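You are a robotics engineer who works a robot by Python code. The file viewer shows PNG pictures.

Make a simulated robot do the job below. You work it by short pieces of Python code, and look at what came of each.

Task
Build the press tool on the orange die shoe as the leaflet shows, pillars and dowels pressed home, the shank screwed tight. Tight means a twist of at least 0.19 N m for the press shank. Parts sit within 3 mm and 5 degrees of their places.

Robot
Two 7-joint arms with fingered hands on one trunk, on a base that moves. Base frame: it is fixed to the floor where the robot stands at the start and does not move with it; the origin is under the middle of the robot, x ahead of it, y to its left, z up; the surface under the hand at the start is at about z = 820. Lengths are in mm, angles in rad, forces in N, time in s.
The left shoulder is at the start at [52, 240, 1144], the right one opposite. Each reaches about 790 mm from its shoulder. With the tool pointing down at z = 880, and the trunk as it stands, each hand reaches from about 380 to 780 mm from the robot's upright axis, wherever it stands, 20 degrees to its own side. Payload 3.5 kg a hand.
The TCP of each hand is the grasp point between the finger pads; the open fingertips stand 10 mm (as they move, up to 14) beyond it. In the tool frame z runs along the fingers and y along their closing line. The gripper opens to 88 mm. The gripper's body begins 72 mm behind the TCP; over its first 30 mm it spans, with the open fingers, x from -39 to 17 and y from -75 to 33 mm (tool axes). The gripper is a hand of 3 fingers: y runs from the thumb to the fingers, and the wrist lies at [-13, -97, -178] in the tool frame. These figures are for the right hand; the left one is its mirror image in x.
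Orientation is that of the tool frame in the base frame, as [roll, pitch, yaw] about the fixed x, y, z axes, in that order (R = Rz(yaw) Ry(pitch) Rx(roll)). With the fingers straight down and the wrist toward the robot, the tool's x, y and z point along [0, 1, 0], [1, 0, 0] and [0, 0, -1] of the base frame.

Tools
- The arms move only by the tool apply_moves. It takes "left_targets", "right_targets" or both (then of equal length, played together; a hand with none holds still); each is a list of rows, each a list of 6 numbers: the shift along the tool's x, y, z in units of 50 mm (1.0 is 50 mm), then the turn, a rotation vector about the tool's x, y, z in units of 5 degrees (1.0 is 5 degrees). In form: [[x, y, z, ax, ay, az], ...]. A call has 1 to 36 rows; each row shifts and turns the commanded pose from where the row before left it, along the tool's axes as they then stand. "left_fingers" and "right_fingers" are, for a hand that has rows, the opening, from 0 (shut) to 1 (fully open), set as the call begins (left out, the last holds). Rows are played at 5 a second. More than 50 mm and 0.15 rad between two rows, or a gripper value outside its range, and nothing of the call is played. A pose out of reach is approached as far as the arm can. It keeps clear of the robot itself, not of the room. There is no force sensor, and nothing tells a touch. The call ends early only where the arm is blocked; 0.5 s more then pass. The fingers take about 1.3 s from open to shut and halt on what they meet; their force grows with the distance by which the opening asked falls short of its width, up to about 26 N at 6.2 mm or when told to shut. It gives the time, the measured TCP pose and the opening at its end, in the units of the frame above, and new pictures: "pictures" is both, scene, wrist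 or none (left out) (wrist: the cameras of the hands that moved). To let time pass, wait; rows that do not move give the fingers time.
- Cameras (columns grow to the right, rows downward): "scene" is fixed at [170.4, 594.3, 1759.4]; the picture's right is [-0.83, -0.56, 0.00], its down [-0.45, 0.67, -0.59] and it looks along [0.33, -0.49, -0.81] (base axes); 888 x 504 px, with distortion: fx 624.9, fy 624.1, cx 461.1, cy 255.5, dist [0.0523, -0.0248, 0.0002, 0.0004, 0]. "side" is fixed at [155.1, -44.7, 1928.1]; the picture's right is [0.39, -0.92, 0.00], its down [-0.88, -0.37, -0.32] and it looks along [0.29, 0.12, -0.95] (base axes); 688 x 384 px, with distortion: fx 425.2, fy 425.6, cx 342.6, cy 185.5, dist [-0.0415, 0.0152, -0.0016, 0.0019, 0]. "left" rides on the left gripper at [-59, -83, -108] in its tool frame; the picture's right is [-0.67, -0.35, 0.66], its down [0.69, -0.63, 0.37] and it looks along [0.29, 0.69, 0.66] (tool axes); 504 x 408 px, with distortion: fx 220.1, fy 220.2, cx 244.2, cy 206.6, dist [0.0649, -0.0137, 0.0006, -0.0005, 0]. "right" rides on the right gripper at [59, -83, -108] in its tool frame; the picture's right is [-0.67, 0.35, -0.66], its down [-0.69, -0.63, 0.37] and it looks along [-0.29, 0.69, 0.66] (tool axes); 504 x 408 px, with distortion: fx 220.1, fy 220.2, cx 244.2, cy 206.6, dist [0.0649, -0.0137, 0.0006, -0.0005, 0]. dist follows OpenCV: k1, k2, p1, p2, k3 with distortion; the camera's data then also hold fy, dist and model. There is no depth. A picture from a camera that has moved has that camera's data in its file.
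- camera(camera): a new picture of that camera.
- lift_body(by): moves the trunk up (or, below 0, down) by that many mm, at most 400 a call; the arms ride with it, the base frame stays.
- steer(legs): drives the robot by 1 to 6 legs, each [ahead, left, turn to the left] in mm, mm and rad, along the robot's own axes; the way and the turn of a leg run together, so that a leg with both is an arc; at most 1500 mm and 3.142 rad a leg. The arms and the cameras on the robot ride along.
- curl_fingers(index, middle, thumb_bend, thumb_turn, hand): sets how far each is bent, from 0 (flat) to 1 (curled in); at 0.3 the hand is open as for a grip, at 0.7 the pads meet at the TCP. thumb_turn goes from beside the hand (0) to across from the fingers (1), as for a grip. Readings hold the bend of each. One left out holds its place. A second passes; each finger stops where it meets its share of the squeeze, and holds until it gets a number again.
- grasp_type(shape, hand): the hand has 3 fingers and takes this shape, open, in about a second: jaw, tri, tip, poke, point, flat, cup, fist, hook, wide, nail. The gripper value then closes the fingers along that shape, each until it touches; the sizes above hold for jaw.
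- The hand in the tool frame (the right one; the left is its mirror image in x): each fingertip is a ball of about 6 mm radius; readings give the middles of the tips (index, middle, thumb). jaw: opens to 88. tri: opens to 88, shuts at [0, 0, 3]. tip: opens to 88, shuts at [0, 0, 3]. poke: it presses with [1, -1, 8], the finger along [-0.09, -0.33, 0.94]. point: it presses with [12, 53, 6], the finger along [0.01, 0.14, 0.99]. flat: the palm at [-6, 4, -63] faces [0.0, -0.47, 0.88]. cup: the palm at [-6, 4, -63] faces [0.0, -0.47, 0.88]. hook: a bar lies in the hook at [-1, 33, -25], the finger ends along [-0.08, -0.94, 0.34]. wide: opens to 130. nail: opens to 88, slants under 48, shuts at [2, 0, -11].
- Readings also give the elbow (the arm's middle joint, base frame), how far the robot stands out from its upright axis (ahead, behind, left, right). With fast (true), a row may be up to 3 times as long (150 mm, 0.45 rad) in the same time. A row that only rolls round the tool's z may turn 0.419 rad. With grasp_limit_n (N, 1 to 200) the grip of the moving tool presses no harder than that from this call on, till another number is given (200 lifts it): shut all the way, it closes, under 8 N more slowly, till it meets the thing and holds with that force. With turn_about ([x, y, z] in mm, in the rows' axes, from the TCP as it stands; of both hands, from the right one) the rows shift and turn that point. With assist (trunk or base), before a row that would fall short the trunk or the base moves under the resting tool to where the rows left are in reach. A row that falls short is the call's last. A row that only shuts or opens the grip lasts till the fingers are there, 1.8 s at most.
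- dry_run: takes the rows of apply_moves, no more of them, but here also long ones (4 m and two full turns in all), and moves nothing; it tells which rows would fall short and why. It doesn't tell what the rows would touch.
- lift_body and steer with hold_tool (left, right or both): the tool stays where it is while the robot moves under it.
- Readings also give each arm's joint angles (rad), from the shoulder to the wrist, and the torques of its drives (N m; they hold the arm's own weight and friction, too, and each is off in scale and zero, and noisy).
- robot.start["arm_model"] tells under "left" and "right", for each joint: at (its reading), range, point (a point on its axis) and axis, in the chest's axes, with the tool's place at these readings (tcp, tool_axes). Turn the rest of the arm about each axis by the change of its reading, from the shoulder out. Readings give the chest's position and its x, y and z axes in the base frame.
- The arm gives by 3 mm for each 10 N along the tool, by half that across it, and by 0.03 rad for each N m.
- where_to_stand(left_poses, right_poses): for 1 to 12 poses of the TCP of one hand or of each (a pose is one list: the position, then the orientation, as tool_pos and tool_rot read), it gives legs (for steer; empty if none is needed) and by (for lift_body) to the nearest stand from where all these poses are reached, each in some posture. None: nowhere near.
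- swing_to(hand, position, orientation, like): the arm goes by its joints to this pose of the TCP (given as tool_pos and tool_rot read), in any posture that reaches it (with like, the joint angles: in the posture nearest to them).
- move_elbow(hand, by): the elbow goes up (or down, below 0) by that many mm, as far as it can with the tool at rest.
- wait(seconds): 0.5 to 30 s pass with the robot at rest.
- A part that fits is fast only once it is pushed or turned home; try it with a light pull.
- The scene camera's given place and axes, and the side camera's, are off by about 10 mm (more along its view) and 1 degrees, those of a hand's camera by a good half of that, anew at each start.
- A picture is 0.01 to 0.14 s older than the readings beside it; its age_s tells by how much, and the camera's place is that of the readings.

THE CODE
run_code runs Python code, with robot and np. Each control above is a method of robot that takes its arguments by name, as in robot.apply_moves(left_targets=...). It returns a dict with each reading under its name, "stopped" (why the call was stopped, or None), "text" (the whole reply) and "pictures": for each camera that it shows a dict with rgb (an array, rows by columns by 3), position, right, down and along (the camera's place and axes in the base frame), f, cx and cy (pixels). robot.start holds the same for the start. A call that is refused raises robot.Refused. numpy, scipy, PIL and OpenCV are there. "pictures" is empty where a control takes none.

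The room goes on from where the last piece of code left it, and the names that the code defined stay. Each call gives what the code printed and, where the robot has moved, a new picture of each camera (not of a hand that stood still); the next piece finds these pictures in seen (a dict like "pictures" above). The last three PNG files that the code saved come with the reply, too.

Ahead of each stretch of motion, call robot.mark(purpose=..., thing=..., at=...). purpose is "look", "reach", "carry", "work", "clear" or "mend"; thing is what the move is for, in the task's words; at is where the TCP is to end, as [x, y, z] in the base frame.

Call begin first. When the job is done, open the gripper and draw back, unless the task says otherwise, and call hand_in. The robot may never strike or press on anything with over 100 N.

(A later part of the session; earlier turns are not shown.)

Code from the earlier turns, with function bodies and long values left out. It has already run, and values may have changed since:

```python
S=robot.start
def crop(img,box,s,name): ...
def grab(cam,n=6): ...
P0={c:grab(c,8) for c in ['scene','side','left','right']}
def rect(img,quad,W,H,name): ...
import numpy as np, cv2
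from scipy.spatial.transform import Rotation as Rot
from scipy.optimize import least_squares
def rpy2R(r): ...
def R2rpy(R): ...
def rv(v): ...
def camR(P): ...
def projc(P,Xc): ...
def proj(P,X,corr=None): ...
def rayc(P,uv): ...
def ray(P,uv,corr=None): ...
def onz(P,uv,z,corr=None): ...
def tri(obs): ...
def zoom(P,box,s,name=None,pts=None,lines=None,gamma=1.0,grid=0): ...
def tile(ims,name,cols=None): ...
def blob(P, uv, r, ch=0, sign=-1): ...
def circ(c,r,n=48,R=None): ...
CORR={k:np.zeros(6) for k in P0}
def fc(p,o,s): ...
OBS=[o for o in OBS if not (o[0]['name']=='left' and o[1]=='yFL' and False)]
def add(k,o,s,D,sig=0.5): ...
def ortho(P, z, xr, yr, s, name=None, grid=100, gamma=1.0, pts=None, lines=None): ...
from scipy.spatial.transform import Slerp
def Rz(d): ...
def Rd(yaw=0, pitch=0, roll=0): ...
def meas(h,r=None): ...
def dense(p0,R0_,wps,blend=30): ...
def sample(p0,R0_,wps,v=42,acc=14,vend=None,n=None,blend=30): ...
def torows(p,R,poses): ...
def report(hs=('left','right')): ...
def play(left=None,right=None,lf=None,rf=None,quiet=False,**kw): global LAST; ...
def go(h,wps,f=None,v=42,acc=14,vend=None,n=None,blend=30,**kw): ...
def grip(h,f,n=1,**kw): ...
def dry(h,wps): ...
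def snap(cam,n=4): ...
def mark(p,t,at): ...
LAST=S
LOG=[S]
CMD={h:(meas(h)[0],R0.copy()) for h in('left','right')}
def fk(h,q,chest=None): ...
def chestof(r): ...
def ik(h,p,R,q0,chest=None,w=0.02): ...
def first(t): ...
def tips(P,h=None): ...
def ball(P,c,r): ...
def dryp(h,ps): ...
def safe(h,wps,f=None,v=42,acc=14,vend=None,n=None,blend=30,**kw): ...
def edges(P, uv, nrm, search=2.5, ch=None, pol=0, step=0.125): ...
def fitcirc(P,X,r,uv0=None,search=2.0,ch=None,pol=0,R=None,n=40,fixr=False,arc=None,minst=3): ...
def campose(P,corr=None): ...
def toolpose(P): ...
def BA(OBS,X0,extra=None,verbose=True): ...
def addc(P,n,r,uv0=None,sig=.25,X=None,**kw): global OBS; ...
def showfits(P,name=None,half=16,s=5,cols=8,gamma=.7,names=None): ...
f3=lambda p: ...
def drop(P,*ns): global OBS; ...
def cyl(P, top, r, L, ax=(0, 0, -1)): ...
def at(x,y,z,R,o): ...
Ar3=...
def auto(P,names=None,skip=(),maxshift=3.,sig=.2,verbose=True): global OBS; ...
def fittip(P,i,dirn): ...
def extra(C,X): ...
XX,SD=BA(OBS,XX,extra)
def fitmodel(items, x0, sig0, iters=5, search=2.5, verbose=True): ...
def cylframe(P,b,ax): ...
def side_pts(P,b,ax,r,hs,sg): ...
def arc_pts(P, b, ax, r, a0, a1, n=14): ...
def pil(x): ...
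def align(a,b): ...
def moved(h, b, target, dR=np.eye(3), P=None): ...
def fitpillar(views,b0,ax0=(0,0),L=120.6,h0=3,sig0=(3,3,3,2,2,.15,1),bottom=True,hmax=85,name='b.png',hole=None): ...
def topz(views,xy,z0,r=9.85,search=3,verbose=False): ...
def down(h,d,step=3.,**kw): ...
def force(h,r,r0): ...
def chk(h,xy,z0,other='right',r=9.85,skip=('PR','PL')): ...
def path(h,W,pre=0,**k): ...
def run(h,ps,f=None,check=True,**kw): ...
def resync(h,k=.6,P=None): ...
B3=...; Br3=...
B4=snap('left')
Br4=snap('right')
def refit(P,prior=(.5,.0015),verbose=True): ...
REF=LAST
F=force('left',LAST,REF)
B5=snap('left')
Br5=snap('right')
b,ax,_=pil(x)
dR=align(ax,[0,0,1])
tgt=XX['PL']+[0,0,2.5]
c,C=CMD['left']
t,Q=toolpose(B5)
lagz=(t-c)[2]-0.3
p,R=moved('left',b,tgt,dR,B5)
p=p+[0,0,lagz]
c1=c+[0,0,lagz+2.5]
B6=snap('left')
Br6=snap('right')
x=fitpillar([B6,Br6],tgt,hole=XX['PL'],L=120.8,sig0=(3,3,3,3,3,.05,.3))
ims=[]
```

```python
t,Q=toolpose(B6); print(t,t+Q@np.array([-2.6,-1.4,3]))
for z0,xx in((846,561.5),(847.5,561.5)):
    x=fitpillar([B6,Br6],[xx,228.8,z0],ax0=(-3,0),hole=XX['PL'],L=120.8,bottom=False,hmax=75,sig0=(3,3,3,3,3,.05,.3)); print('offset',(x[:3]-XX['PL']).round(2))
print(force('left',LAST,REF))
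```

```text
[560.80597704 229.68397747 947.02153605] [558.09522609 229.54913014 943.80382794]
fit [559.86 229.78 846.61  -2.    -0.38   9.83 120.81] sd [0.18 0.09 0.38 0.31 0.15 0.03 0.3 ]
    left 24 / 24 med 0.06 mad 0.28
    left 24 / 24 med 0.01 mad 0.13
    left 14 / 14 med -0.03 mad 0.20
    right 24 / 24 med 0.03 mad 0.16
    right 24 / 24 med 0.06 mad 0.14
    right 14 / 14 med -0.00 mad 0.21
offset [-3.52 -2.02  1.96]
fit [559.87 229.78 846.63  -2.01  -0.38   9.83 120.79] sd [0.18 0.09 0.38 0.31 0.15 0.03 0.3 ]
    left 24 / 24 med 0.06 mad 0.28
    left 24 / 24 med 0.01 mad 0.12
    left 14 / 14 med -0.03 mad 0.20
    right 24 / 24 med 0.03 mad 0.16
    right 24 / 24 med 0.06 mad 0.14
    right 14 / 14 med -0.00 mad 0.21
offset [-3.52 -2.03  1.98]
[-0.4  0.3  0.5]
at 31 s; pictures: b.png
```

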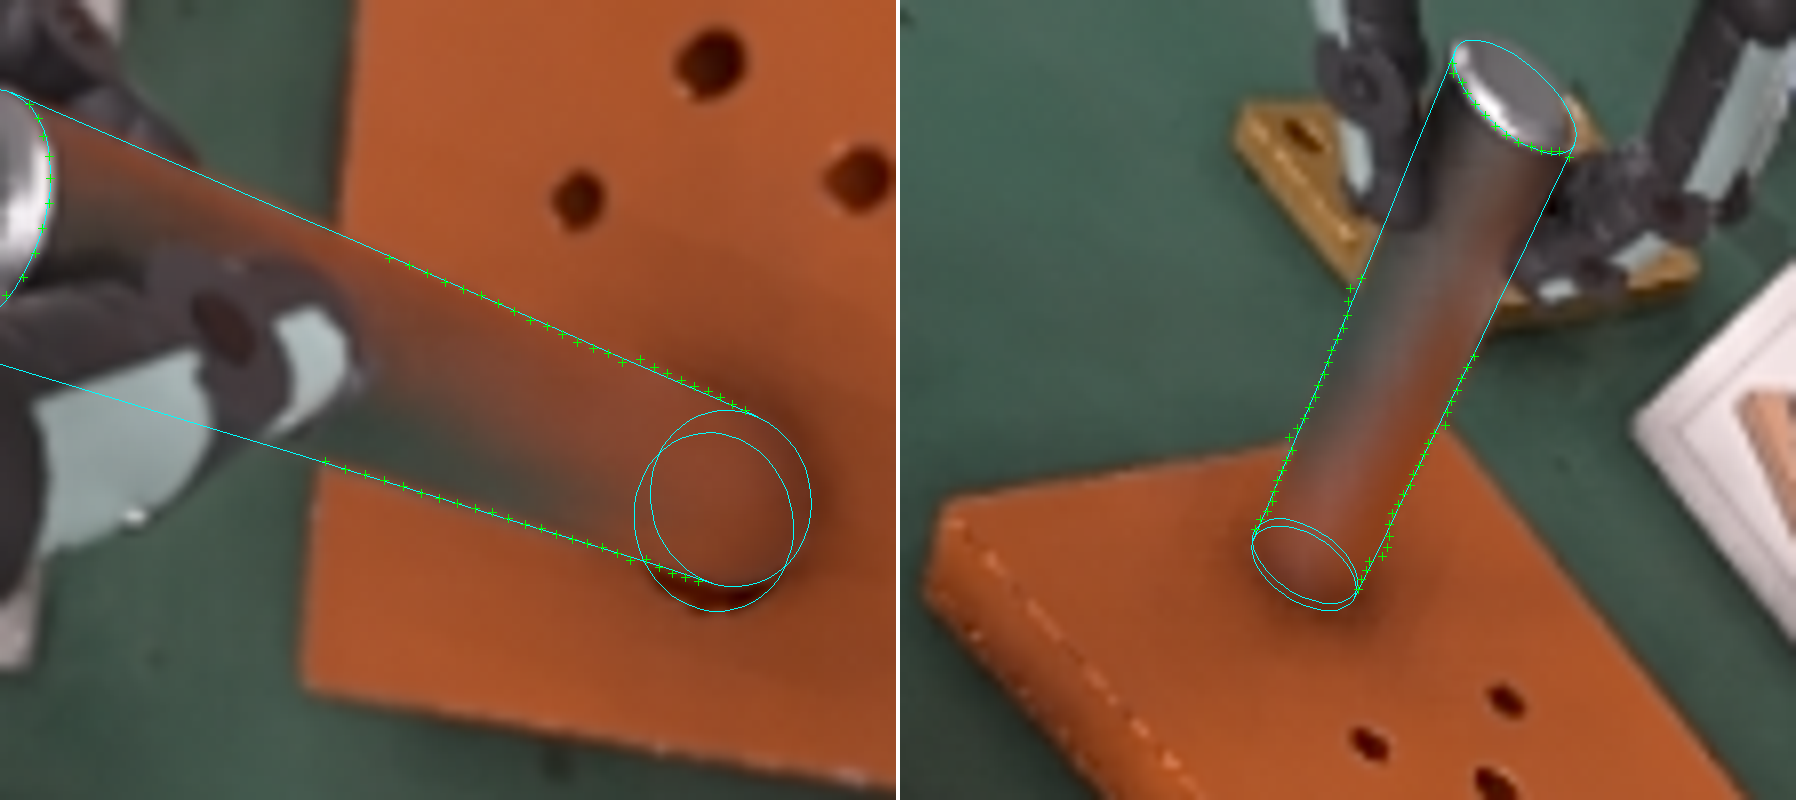

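```python
b,ax,_=pil(x); tgt=XX['PL']+[0,0,2.5]
p,R=moved('left',b,tgt,align(ax,[0,0,1]),B6)
mark('mend','second guide pillar',p)
r=run('left',path('left',[(p,R)],acc=5)+[(p,R)])
B7=snap('left'); Br7=snap('right')
for P in(B7,Br7): auto(P,skip=['PR','PL'],verbose=False); refit(P)
x=fitpillar([B7,Br7],tgt,hole=XX['PL'],L=120.8,bottom=False,hmax=75,sig0=(3,3,3,3,3,.05,.3)); off=x[:3]-XX['PL']; print('offset',off.round(2))
if np.hypot(*off[:2])<1.2 and np.hypot(*x[3:5])<1.5:
    REF=LAST; c,R=CMD['left']; p=c-[off[0],off[1],0]
    mark('carry','second guide pillar',p-[0,0,20])
    r=play(left=[(p-[0,0,z],R) for z in(0,1.5,3,4.5,7)])
    print(force('left',LAST,REF))
```

```text
left t 32.5 pos [567.  230.5 945.6] meas-cmd [ 0.5  1.4 -2.1] rot err deg [-0.07 -0.39 -0.12] w 8.0 tips [[-5.2, 6.2, 1.4], [5.8, 10.9, 3.9], [9.4, -14.2, 1.0]]
   q [0.901, 0.955, -0.442, 1.574, 1.902, -1.487, -0.098] tau [13.97, 6.89, 6.64, 2.45, 0.39, 0.7, 0.07] elb [267.2, 444.0, 1042.2] chest [16.9, 1.5, 1147.6]
refit left 43 16 [-0.57  0.1  -0.47] [ 0.03  0.04 -0.09] rms px 0.13
refit right 44 21 [ 0.11 -0.16  0.1 ] [ 0.    0.02 -0.01] rms px 0.09
fit [561.79 231.74 851.    -1.74  -0.18   8.83 120.82] sd [0.26 0.12 0.48 0.48 0.19 0.07 0.3 ]
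    left 8 / 24 med -0.07 mad 0.34
    left 24 / 24 med 0.08 mad 0.35
    left 5 / 14 med -0.12 mad 0.36
    right 24 / 24 med 0.10 mad 0.63
    right 24 / 24 med 0.08 mad 0.48
    right 8 / 14 med 0.49 mad 0.65
offset [-1.59 -0.06  6.35]
at 32 s; pictures: scene, left, side, b.png
```

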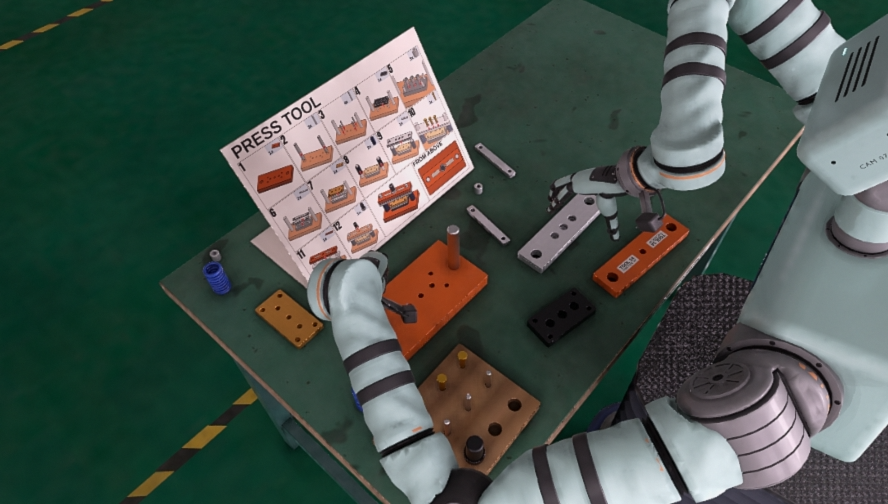

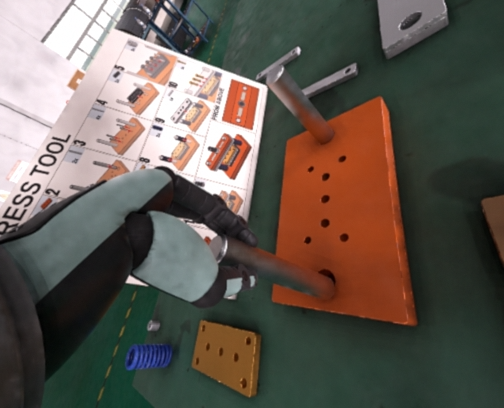

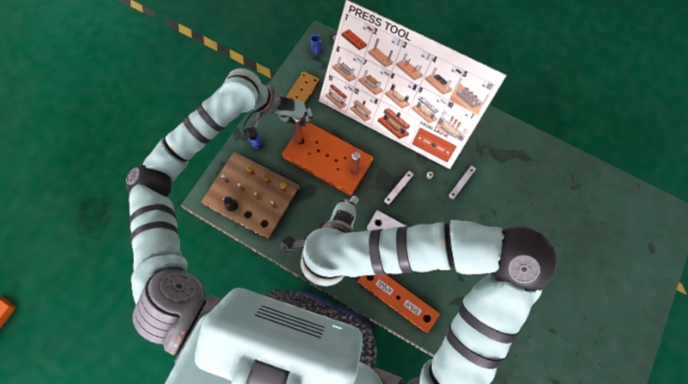

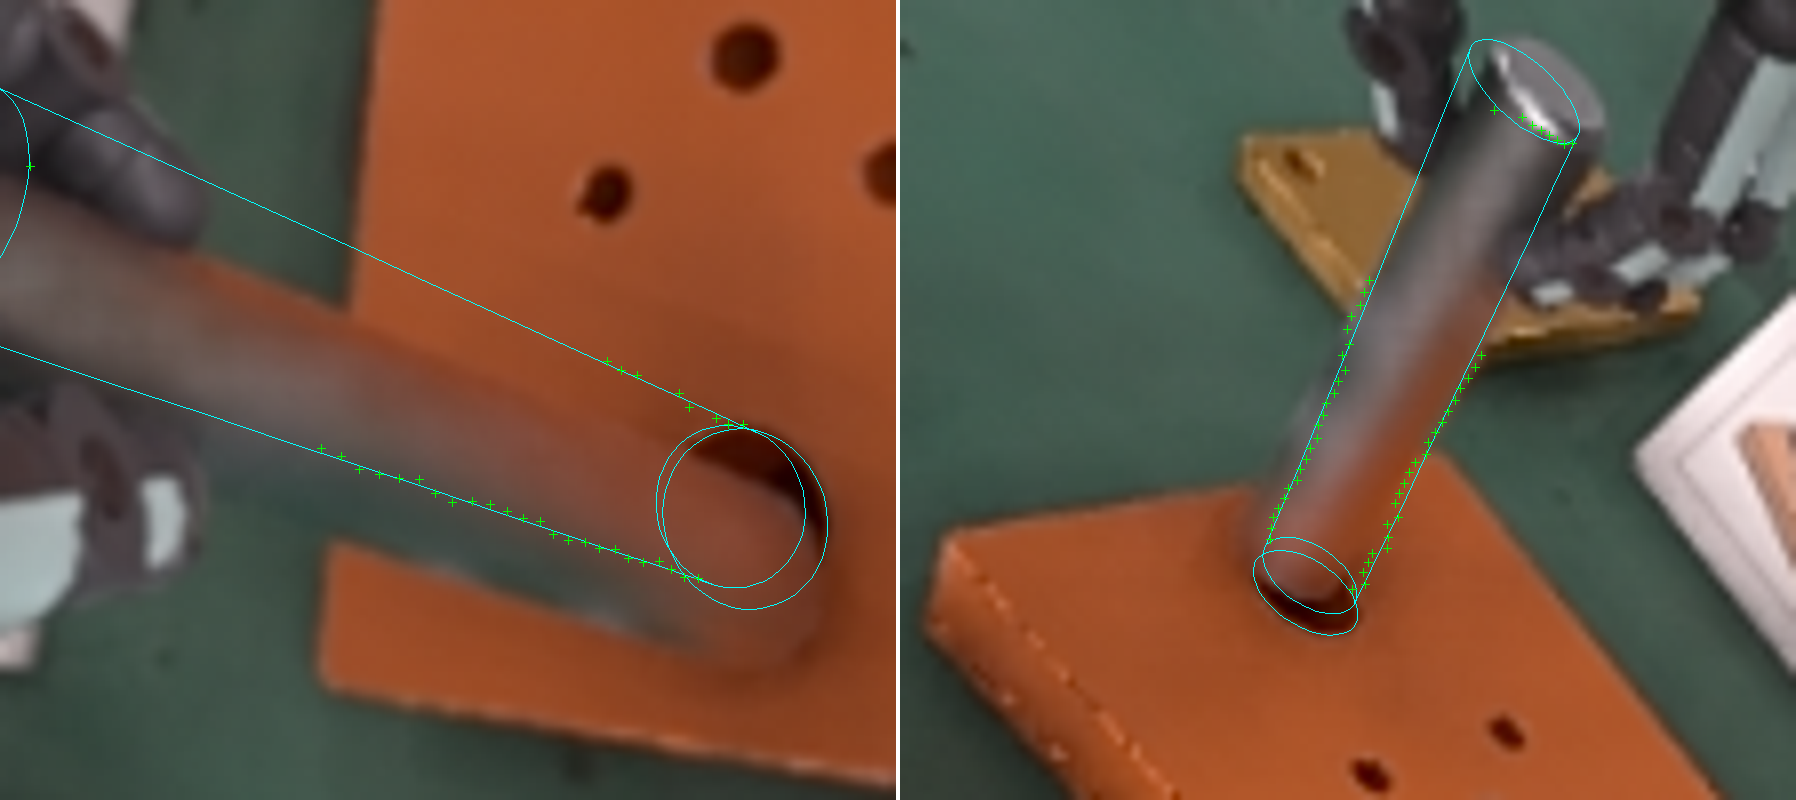

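```python
mark('mend','second guide pillar',CMD['left'][0])
r=grip('left',0,n=4,grasp_limit_n=10); print(LAST['left_bend'])
def cen3(T):
    T=np.array(T)[:,:2]; A=2*(T[1:]-T[0]); c=np.linalg.solve(A,(T[1:]**2).sum(1)-(T[0]**2).sum()); return c,np.linalg.norm(T[0]-c)
print(cen3(LAST['left_fingertips']))
B8=snap('left'); Br8=snap('right')
for P in(B8,Br8): auto(P,skip=['PR','PL'],verbose=False); refit(P)
t,Q=toolpose(B8); cc=t+Q@np.r_[cen3(LAST['left_fingertips'])[0],3]
x=fitpillar([B8,Br8],[cc[0],cc[1],846.5],hole=XX['PL'],L=120.8,bottom=False,hmax=75,sig0=(3,3,3,3,3,.05,.3)); off=x[:3]-XX['PL']; print('offset',off.round(2))
for r in LOG[-9:]: print(r['t'],r['left_bend'],r['left_fingertips'],r['left_gripper_width'])
```

```text
left t 33.7 pos [567.  230.4 945.9] meas-cmd [ 0.5  1.3 -1.8] rot err deg [-0.07 -0.39 -0.12] w 10.6 tips [[-5.1, 9.7, 2.6], [8.9, 8.6, 2.6], [-2.0, -15.9, 3.2]]
   q [0.901, 0.955, -0.442, 1.574, 1.902, -1.487, -0.096] tau [13.65, 7.21, 6.25, 2.21, 0.4, 0.61, 0.11] elb [267.2, 444.0, 1042.2] chest [16.8, 1.5, 1147.6]
[0.67, 0.67, 0.62, 1.0]
(array([ 0.9806065 , -2.55137187]), np.float64(13.677349452530876))
refit left 45 16 [-0.42  0.07 -0.34] [ 0.01  0.02 -0.07] rms px 0.13
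refit right 46 21 [ 0.22 -0.02 -0.01] [ 0.03  0.01 -0.03] rms px 0.10
fit [570.13 232.27 846.07  -3.7    0.87   9.85 120.79] sd [0.18 0.08 0.4  0.33 0.15 0.03 0.3 ]
    left 24 / 24 med 0.09 mad 0.29
    left 24 / 24 med 0.01 mad 0.11
    left 14 / 14 med -0.05 mad 0.08
    right 24 / 24 med 0.05 mad 0.14
    right 24 / 24 med 0.02 mad 0.12
    right 14 / 14 med 0.10 mad 0.21
offset [6.75 0.47 1.42]
20.2 [0.49, 0.49, 0.5, 1.0] [[-4.7, 28.1, 3.1], [8.7, 29.1, 3.7], [0.6, -30.2, 1.3]] 44.9
23.0 [0.49, 0.49, 0.5, 1.0] [[-4.7, 28.1, 3.1], [8.7, 29.1, 3.7], [0.6, -30.2, 1.3]] 44.9
24.6 [0.64, 0.65, 0.62, 1.0] [[-6.1, 11.3, 4.1], [9.0, 9.2, 4.8], [0.0, -16.7, 3.3]] 13.0
27.6 [0.67, 0.67, 0.62, 1.0] [[-5.1, 9.8, 3.1], [11.4, 9.3, 2.5], [0.1, -12.5, 1.7]] 8.7
28.5 [0.67, 0.67, 0.62, 1.0] [[-5.1, 9.8, 3.1], [10.9, 9.0, 4.1], [0.7, -13.4, 2.1]] 8.7
29.9 [0.7, 0.66, 0.61, 1.0] [[-5.8, 8.3, 2.7], [5.8, 9.8, 4.0], [3.9, -14.9, 2.4]] 10.3
31.4 [0.65, 0.71, 0.63, 0.95] [[-5.4, 11.0, 2.6], [8.7, 4.4, 2.8], [-10.2, -11.5, 1.3]] 7.9
32.5 [0.7, 0.64, 0.61, 1.0] [[-5.2, 6.2, 1.4], [5.8, 10.9, 3.9], [9.4, -14.2, 1.0]] 8.0
33.7 [0.67, 0.67, 0.62, 1.0] [[-5.1, 9.7, 2.6], [8.9, 8.6, 2.6], [-2.0, -15.9, 3.2]] 10.6
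at 34 s; pictures: scene, side, b.png
```

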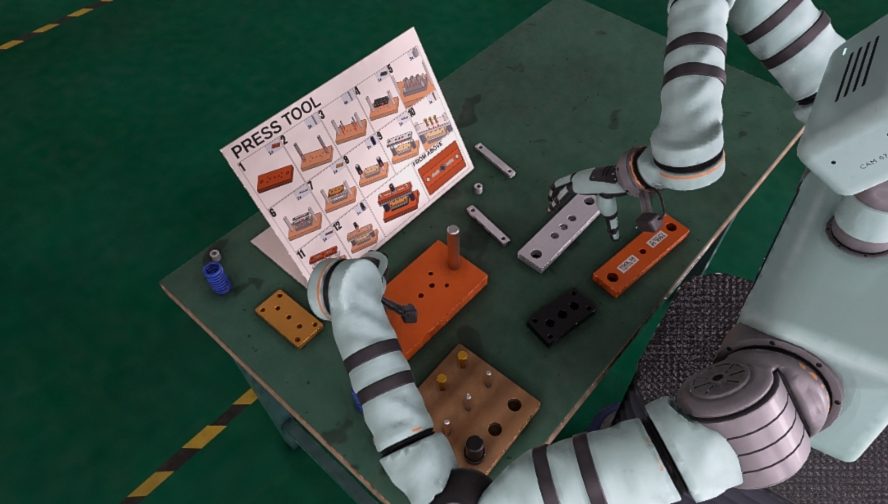

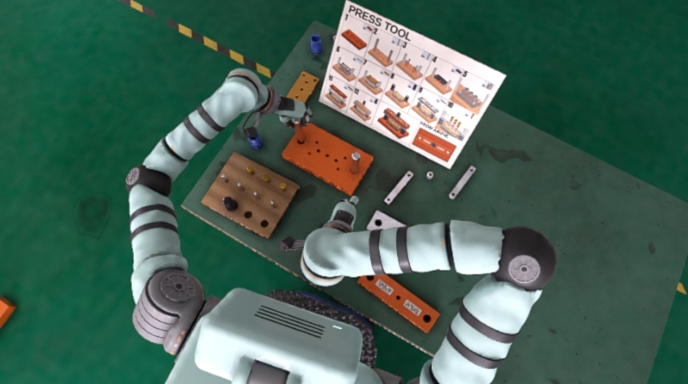

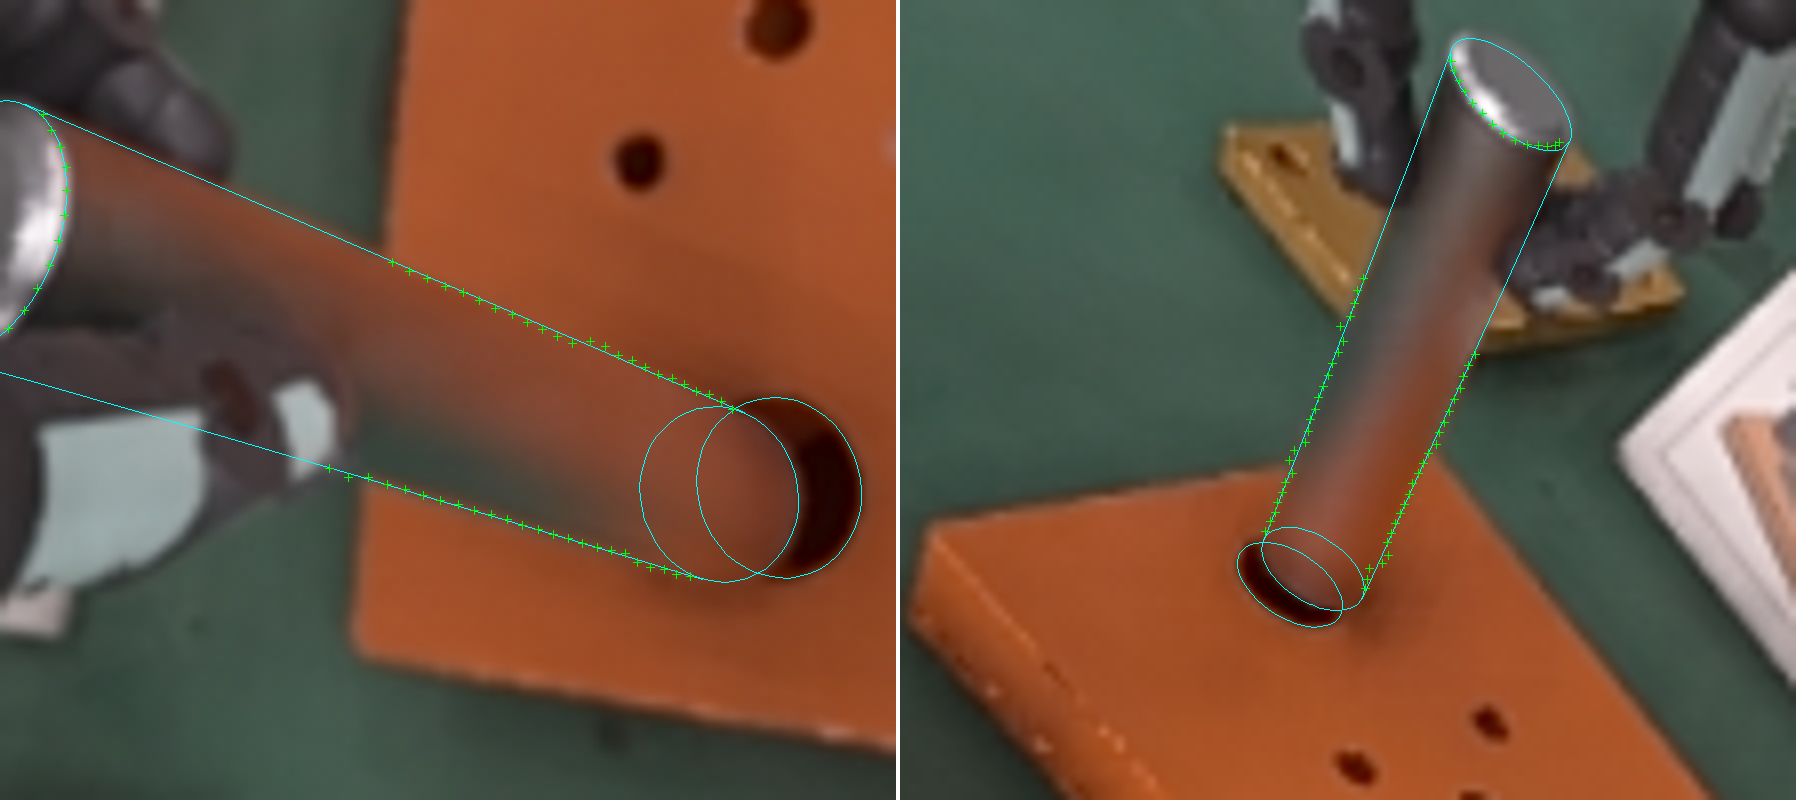

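```python
def mp(hole,tgt,ax0=(0,0),h='left',o='right'):
    Pl=snap(h); Pr=snap(o)
    for P in(Pl,Pr): auto(P,skip=['PR','PL'],verbose=False); refit(P)
    x=fitpillar([Pl,Pr],tgt,ax0,hole=hole,L=120.8,bottom=False,hmax=75,sig0=(3,3,3,3,3,.05,.3)); print('offset',(x[:3]-hole).round(2)); return x,Pl
b,ax,_=pil(x); tgt=XX['PL']+[0,0,3]
p,R=moved('left',b,tgt,align(ax,[0,0,1]),B8)
mark('mend','second guide pillar',p)
r=run('left',path('left',[(p,R)],acc=5)+[(p,R)])
x,B9=mp(XX['PL'],tgt); off=x[:3]-XX['PL']
if np.hypot(*off[:2])<1.5 and np.hypot(*x[3:5])<1.5 and abs(x[5]-9.85)<.15:
    REF=LAST; c,R=CMD['left']; p=c-[off[0],off[1],0]
    mark('carry','second guide pillar',p-[0,0,20])
    r=play(left=[(p-[0,0,z],R) for z in(0,1.5,3,4.5,7)])
    print(force('left',LAST,REF))
```

```text
left t 34.8 pos [565.7 229.3 949.2] meas-cmd [ 2.2  1.6 -0.1] rot err deg [ 0.05 -0.03  0.1 ] w 10.7 tips [[-5.1, 9.7, 2.6], [9.8, 8.9, 4.0], [-0.7, -15.7, 3.5]]
   q [0.93, 0.958, -0.468, 1.56, 1.93, -1.522, -0.054] tau [13.74, 7.53, 6.84, 2.3, 0.49, 0.7, 0.02] elb [269.8, 441.3, 1052.1] chest [17.0, 1.5, 1147.6]
refit left 47 16 [ 0.16 -0.41 -0.33] [-0.02  0.   -0.1 ] rms px 0.17
refit right 48 20 [ 0.23 -0.01 -0.02] [ 0.03  0.   -0.03] rms px 0.09
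fit [563.86 231.44 847.66   1.28   0.61   9.88 120.8 ] sd [0.19 0.08 0.4  0.32 0.13 0.03 0.3 ]
    left 23 / 24 med 0.12 mad 0.26
    left 23 / 24 med 0.04 mad 0.15
    left 14 / 14 med 0.03 mad 0.07
    right 24 / 24 med -0.08 mad 0.23
    right 24 / 24 med -0.03 mad 0.26
    right 14 / 14 med -0.04 mad 0.18
offset [ 0.48 -0.36  3.  ]
left t 36.1 pos [563.9 228.6 940.1] meas-cmd [ 0.9  0.5 -2.2] rot err deg [-0.02 -0.14  0.1 ] w 10.7 tips [[-5.1, 9.7, 2.6], [9.8, 8.9, 4.0], [-0.7, -15.7, 3.5]]
   q [0.916, 0.951, -0.468, 1.559, 1.916, -1.508, -0.068] tau [13.78, 7.6, 6.78, 2.37, 0.45, 0.77, 0.03] elb [266.9, 442.2, 1045.6] chest [17.0, 1.5, 1147.6]
[-0.4  0.2  0.1]
at 36 s; pictures: scene, left, side, b.png
```

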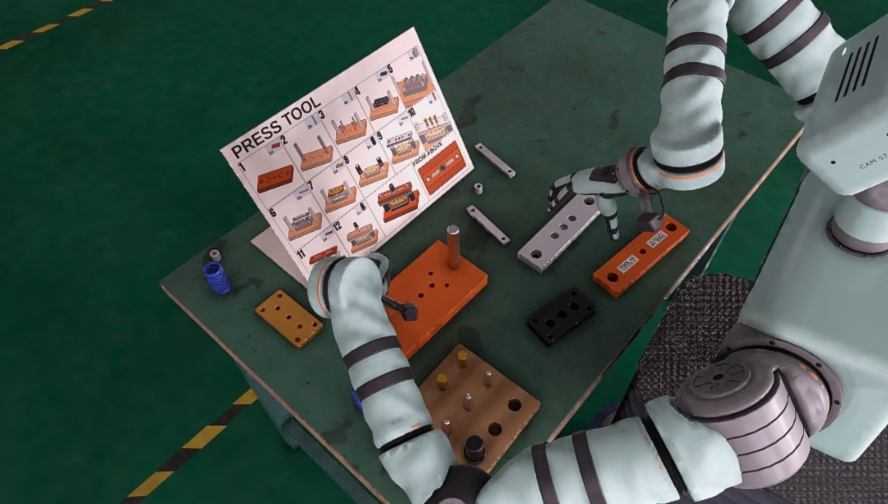

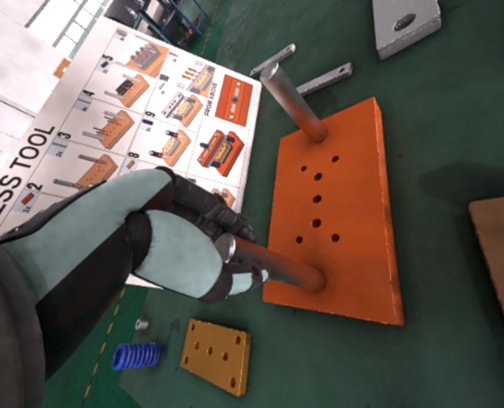

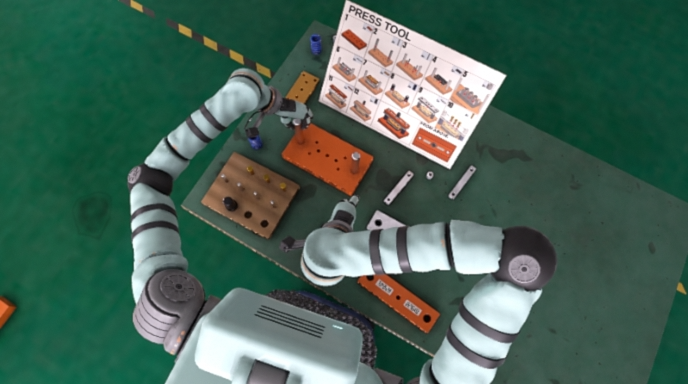

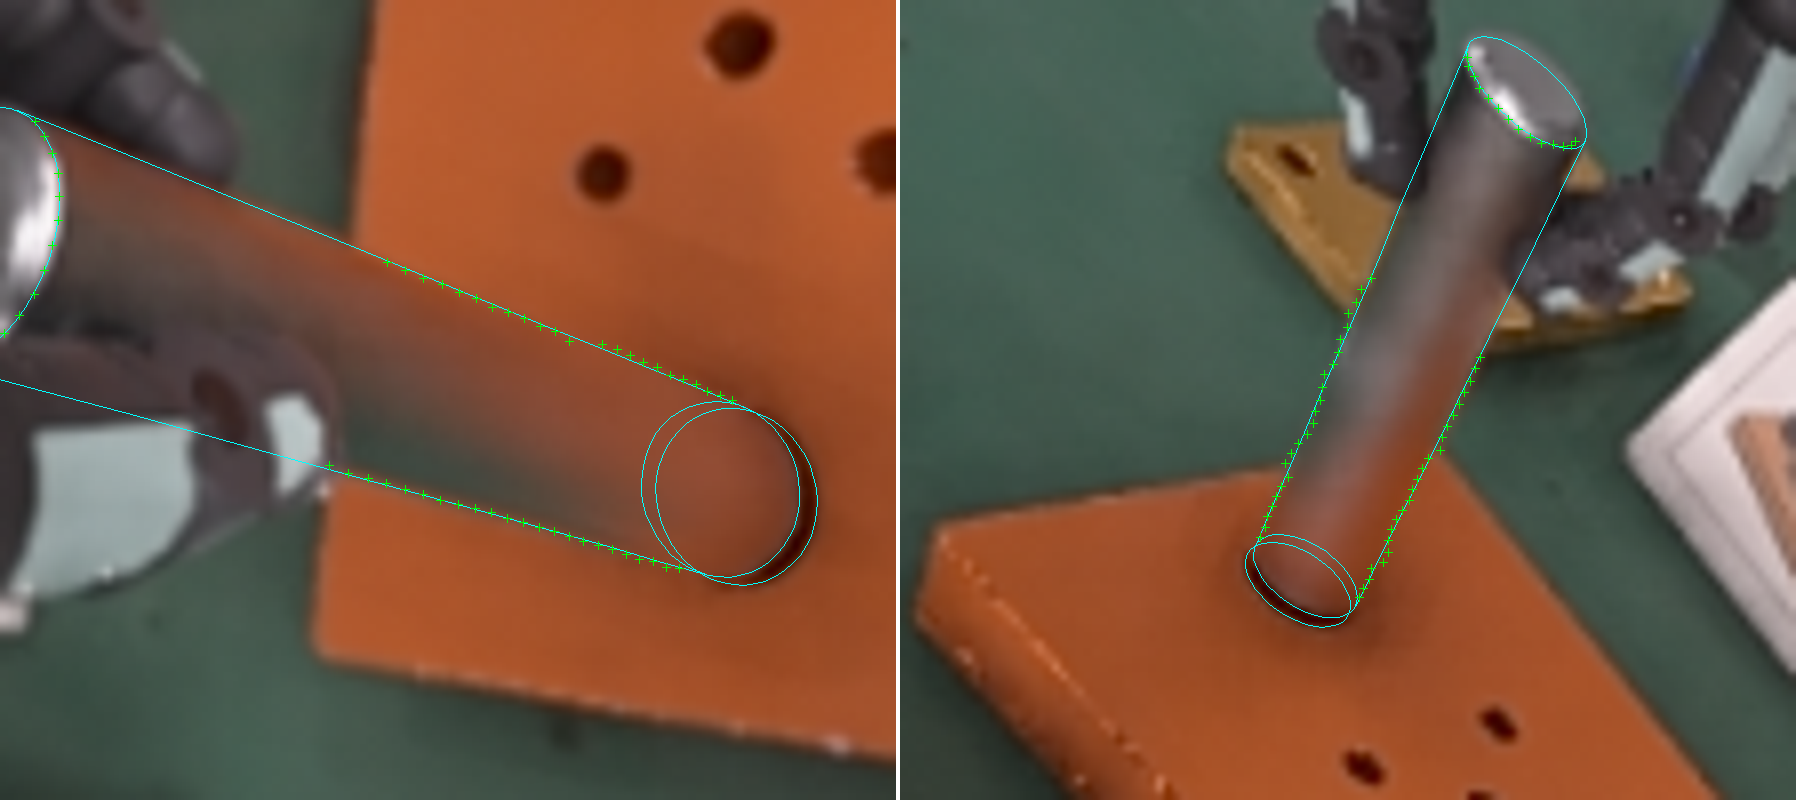

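```python
mark('work','second guide pillar',[*CMD['left'][0][:2],926])
down('left',CMD['left'][0][2]-915.5,3.5,grasp_limit_n=20); Pl,Pr=chk('left',XX['PL'][:2],947)
```

```text
left t 38.1 pos [559.4 226.6 924.4] meas-cmd [-3.6 -1.5  8.9] rot err deg [-0.15 -0.48 -0.13] w 8.9 tips [[-2.2, 5.7, 1.5], [10.0, 9.6, 5.2], [1.8, -14.8, 2.1]]
   q [0.883, 0.927, -0.469, 1.541, 1.883, -1.477, -0.113] tau [6.24, 7.27, 1.21, -3.0, -2.66, -0.84, -0.32] elb [262.4, 438.5, 1034.5] chest [10.1, -1.1, 1147.8]
refit left 49 16 [-0.06 -0.28 -0.36] [-0.03 -0.03 -0.04] rms px 0.19
refit right 50 20 [-0.29 -0.26  0.04] [ 0.03 -0.05  0.01] rms px 0.11
  tcp z 924.7 top 947.5 947.3 force [-11.4  -3.6  21. ]
at 38 s; pictures: scene, right, left, side
```

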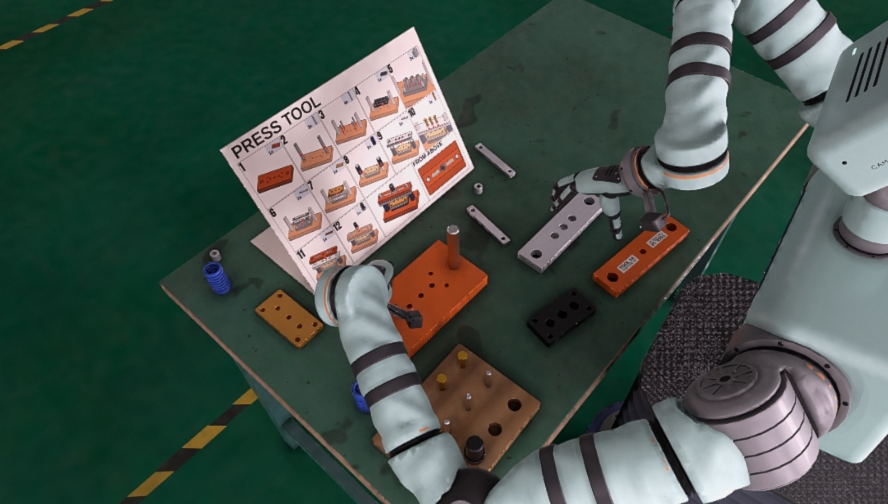

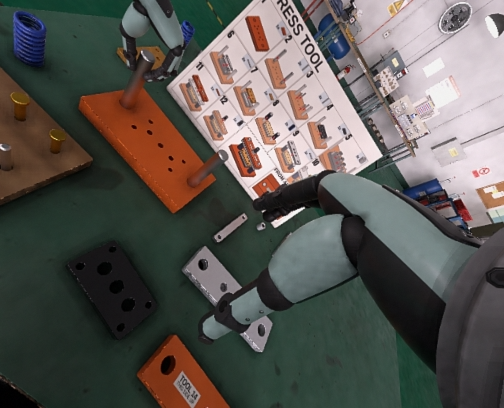

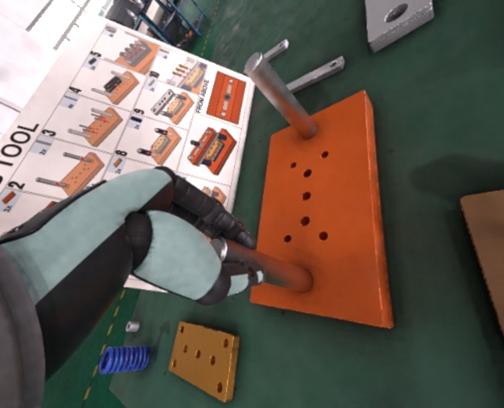

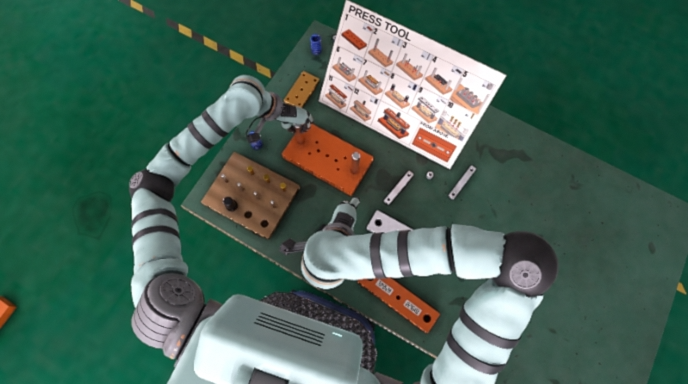

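```python
down('left',-16.5,5,grasp_limit_n=11); Pl,Pr=chk('left',XX['PL'][:2],947)
```

```text
left t 39.2 pos [562.4 228.7 926.8] meas-cmd [-0.6  0.6 -5.2] rot err deg [-0.03 -0.01 -0.13] w 9.0 tips [[-5.3, 7.1, 3.8], [9.4, 11.1, 5.1], [-0.4, -15.1, 1.9]]
   q [0.89, 0.942, -0.473, 1.557, 1.899, -1.487, -0.093] tau [16.6, 11.05, 10.11, 0.46, -1.02, 1.09, -0.15] elb [264.1, 440.5, 1037.5] chest [16.1, 0.2, 1147.3]
refit left 51 15 [ 0.61 -0.35 -1.16] [-0.03  0.02 -0.07] rms px 0.11
refit right 52 21 [-0.37  0.21  0.21] [-0.02 -0.09 -0.01] rms px 0.17
  tcp z 927.1 top 947.7 947.5 force [-8.2 -5.  -4.3]
at 39 s; pictures: scene, right, side
```

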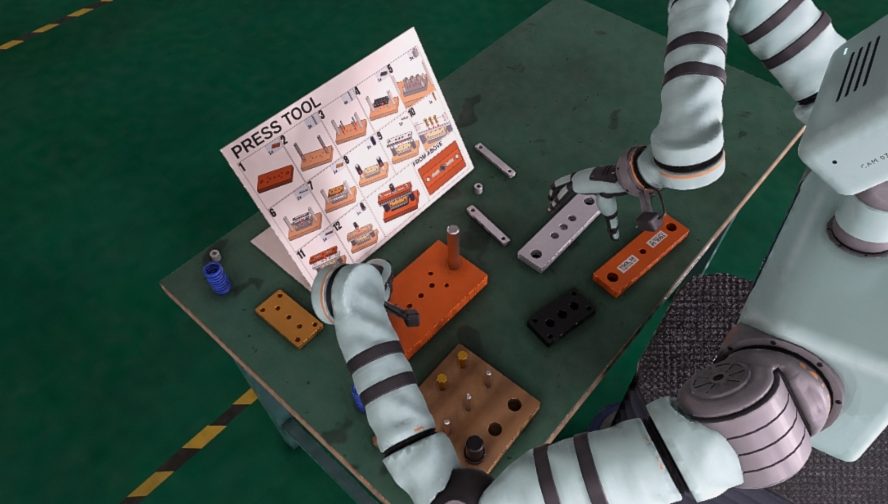

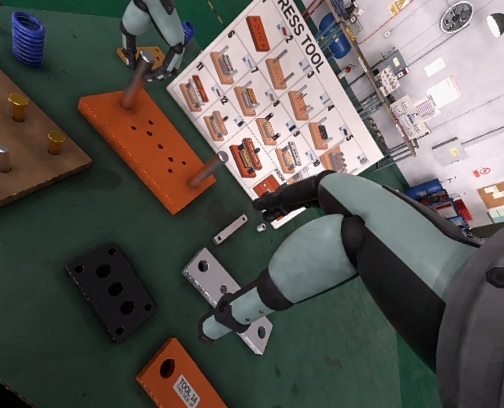

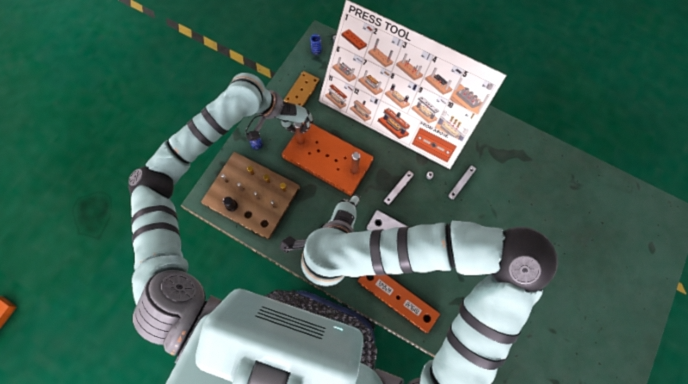

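```python
c,R=CMD['left']; r=play(left=[(c+[-1,-.7,.5],R),(c+[-2,-1.3,1],R),(c+[-2,-1.3,1],R)]); Pl,Pr=chk('left',XX['PL'][:2],947)
```

```text
left t 40.0 pos [562.6 228.6 928.1] meas-cmd [ 1.6  1.8 -4.9] rot err deg [ 0.07  0.05 -0.13] w 9.2 tips [[-5.1, 7.4, 2.8], [8.5, 12.3, 5.1], [0.0, -14.1, 2.5]]
   q [0.89, 0.944, -0.473, 1.562, 1.899, -1.487, -0.087] tau [18.49, 10.56, 10.65, 1.92, -0.21, 1.42, -0.02] elb [263.4, 441.6, 1039.3] chest [16.2, 0.4, 1147.8]
refit left 53 16 [-0.79 -0.66  0.6 ] [-0.08 -0.15 -0.02] rms px 0.16
refit right 54 20 [-0.46  0.18  0.32] [-0.03 -0.08 -0.03] rms px 0.09
  tcp z 927.5 top 947.3 947.3 force [-5.2 -3.4 -8.3]
at 40 s; pictures: scene, side
```

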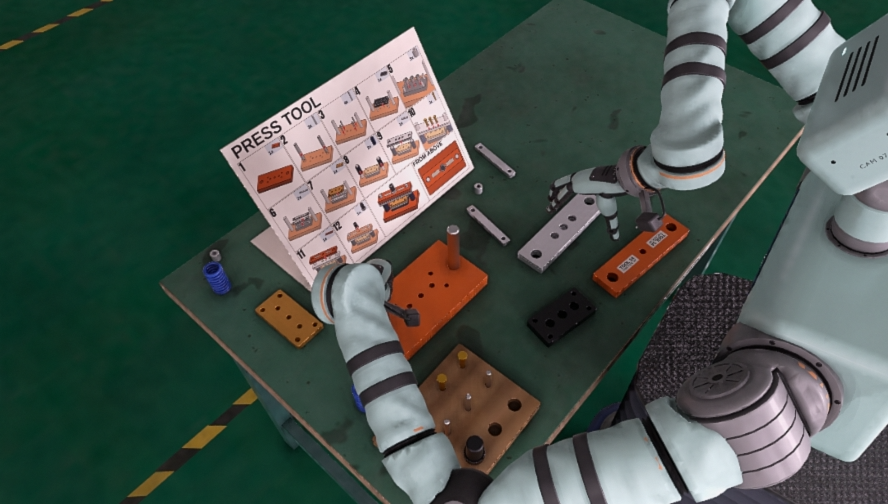

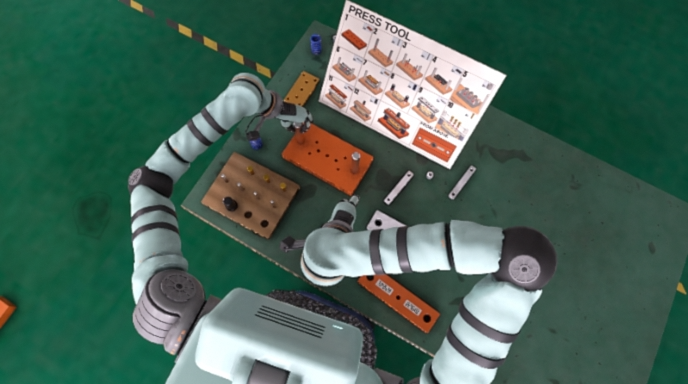

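```python
def wrench(h,r,r0):
    p,R,pts,axs=fk(h,r[h+'_joint angles'],chestof(r)); J=np.c_[np.cross(axs,(p-pts)/1000.),axs]
    dt=np.array(r[h+'_joint torques'])-np.array(r0[h+'_joint torques']); w=1/np.array([.4,.4,.3,.25,.08,.08,.04])
    A=np.r_[-J*w[:,None],np.c_[np.zeros((3,3)),np.eye(3)/.15]]
    return np.linalg.lstsq(A,np.r_[dt*w,0,0,0],rcond=None)[0].round(2)
print(wrench('left',LAST,REF))
c,R=CMD['left']; r=play(left=[(c+[-1.5,-1,0],R),(c+[-3,-2,0],R),(c+[-3,-2,0],R)]); Pl,Pr=chk('left',XX['PL'][:2],947); print(wrench('left',LAST,REF))
```

```text
[-5.23 -3.27 -8.3  -0.04 -0.02 -0.1 ]
left t 40.9 pos [559.5 226.6 930.3] meas-cmd [ 1.5  1.8 -2.7] rot err deg [-0.05 -0.09 -0.01] w 9.1 tips [[-5.5, 6.0, 2.2], [8.8, 10.6, 4.9], [1.1, -13.9, 1.8]]
   q [0.888, 0.951, -0.473, 1.585, 1.892, -1.482, -0.072] tau [16.45, 7.91, 8.88, 3.5, 0.99, 1.3, 0.13] elb [264.8, 443.0, 1041.1] chest [17.8, 1.3, 1148.0]
refit left 55 16 [ 0.6  -0.59  0.09] [-0.08 -0.01 -0.08] rms px 0.18
refit right 56 20 [-0.25  0.21  0.42] [-0.05 -0.02 -0.08] rms px 0.13
  tcp z 929.9 top 947.8 947.0 force [ 0.9  0.6 -6.1]
[ 0.95  0.64 -6.11 -0.    0.01 -0.05]
at 41 s; pictures: scene, side
```

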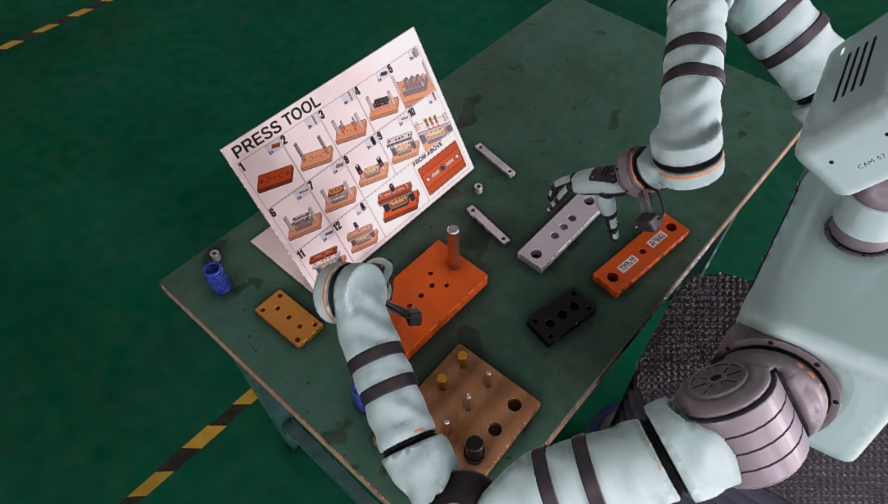

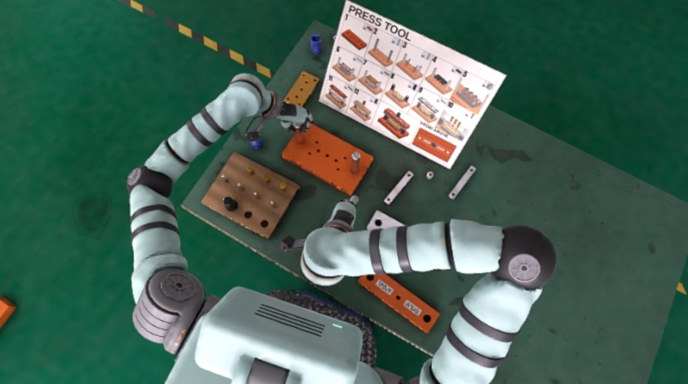

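```python
keep={0,1,2,3,4,5,6,12,13,14,16,32,34,43}
OBS=[o for o in OBS if o[0]['id'] in keep]
XX,SD=BA(OBS,XX,extra,verbose=True)
for n in XX:
    if n[0] in 'PDdbs' or n[:2]=='pu': print(n,XX[n].round(1))
ims=[]
for k in('scene','side'):
    P=P0[k]; p,R=meas('left',S); L=[]
    for (x_,y_),col in(((40,19),(255,0,0)),((44,0),(255,255,0)),((40,-19),(0,255,255)),((30,-32),(255,0,255))):
        L+=[(l,col) for l in cyl(P,p+R@np.array([x_,y_,-76]),10,60)]
    u=proj(P,p+R@np.array([10,-20,-70])); ims.append(zoom(P,(u[0]-65,u[1]-65,u[0]+65,u[1]+65),7,lines=L,gamma=.7))
tile(ims,'a.png')
ims=[]
for P in (Ar3,Br5):
    p,R=meas('left',P['read']); L=[proj(P,p+np.array([[x_,-90,z],[x_,60,z]])@R.T) for x_ in(-17,) for z in(-60,-75,-90)]
    u=proj(P,p+R@np.array([0,-20,-60])); ims.append(zoom(P,(u[0]-75,u[1]-75,u[0]+75,u[1]+75),6,lines=L,gamma=.7))
tile(ims,'b.png')
```

```text
scene [-4.   3.9  3.5] [0.29 0.38 0.18] sd [1.8 1.9 1.3]
side [ 3.1  0.8 10.4] [-0.28  0.76  0.27] sd [4.3 3.4 1.7]
left [ 1.  -3.2 -2.1] [ 0.08  0.03 -0.28] sd [0.4 0.4 0.9]
right [-3.8 -4.4 -7. ] [-0.16  0.29 -0.39] sd [0.7 0.5 0.9]
  view 3 right [ 0.03  0.07 -0.16] [-0.02  0.01 -0.02]
  view 2 left [ 0.02  0.01 -0.04] [0.04 0.08 0.  ]
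  view 4 left [-0.06 -0.02 -0.19] [ 0.07 -0.03  0.05]
  view 12 left [-0.04  0.01  0.13] [ 0.01 -0.02  0.02]
  view 6 left [-0.13 -0.01 -0.  ] [-0.01 -0.04  0.06]
  view 14 right [-0.18 -0.06  0.15] [ 0.   -0.03  0.  ]
  view 16 left [0.3  0.03 0.13] [-0.03  0.04 -0.03]
  view 32 left [ 0.13 -0.13  0.1 ] [-0.04  0.01  0.  ]
  view 34 left [-0.07  0.02  0.15] [-0.07 -0.07 -0.12]
  view 43 left [-0.28  0.03 -0.32] [ 0.06 -0.   -0.02]
cost 80.47157655911855 754
DFL [576.7 189.1 844.5]
DFR [564.3 100.  844.5]
DNL [539.2 194.4 844.5]
DNR [526.7 105.4 844.5]
PL [563.6 231.4 844.5]
PR [540.   63.1 844.5]
bA [ 611.  -129.8  836.5]
bB [920.1 275.5 836.5]
d1 [369.2 221.  880.8]
d2 [374.2 270.4 880.8]
d3 [378.9 320.1 880.8]
d4 [383.7 370.  880.8]
pu1 [420.5 215.9 874.1]
pu2 [425.4 265.2 874. ]
pu3 [430.2 315.  874.1]
sh [327.8 325.  885.7]
spA [514.6 345.7 879.4]
spB [862.9 315.5 879.4]
bC [ 473.4 -232.3  836.5]
at 41 s; pictures: a.png, b.png
```

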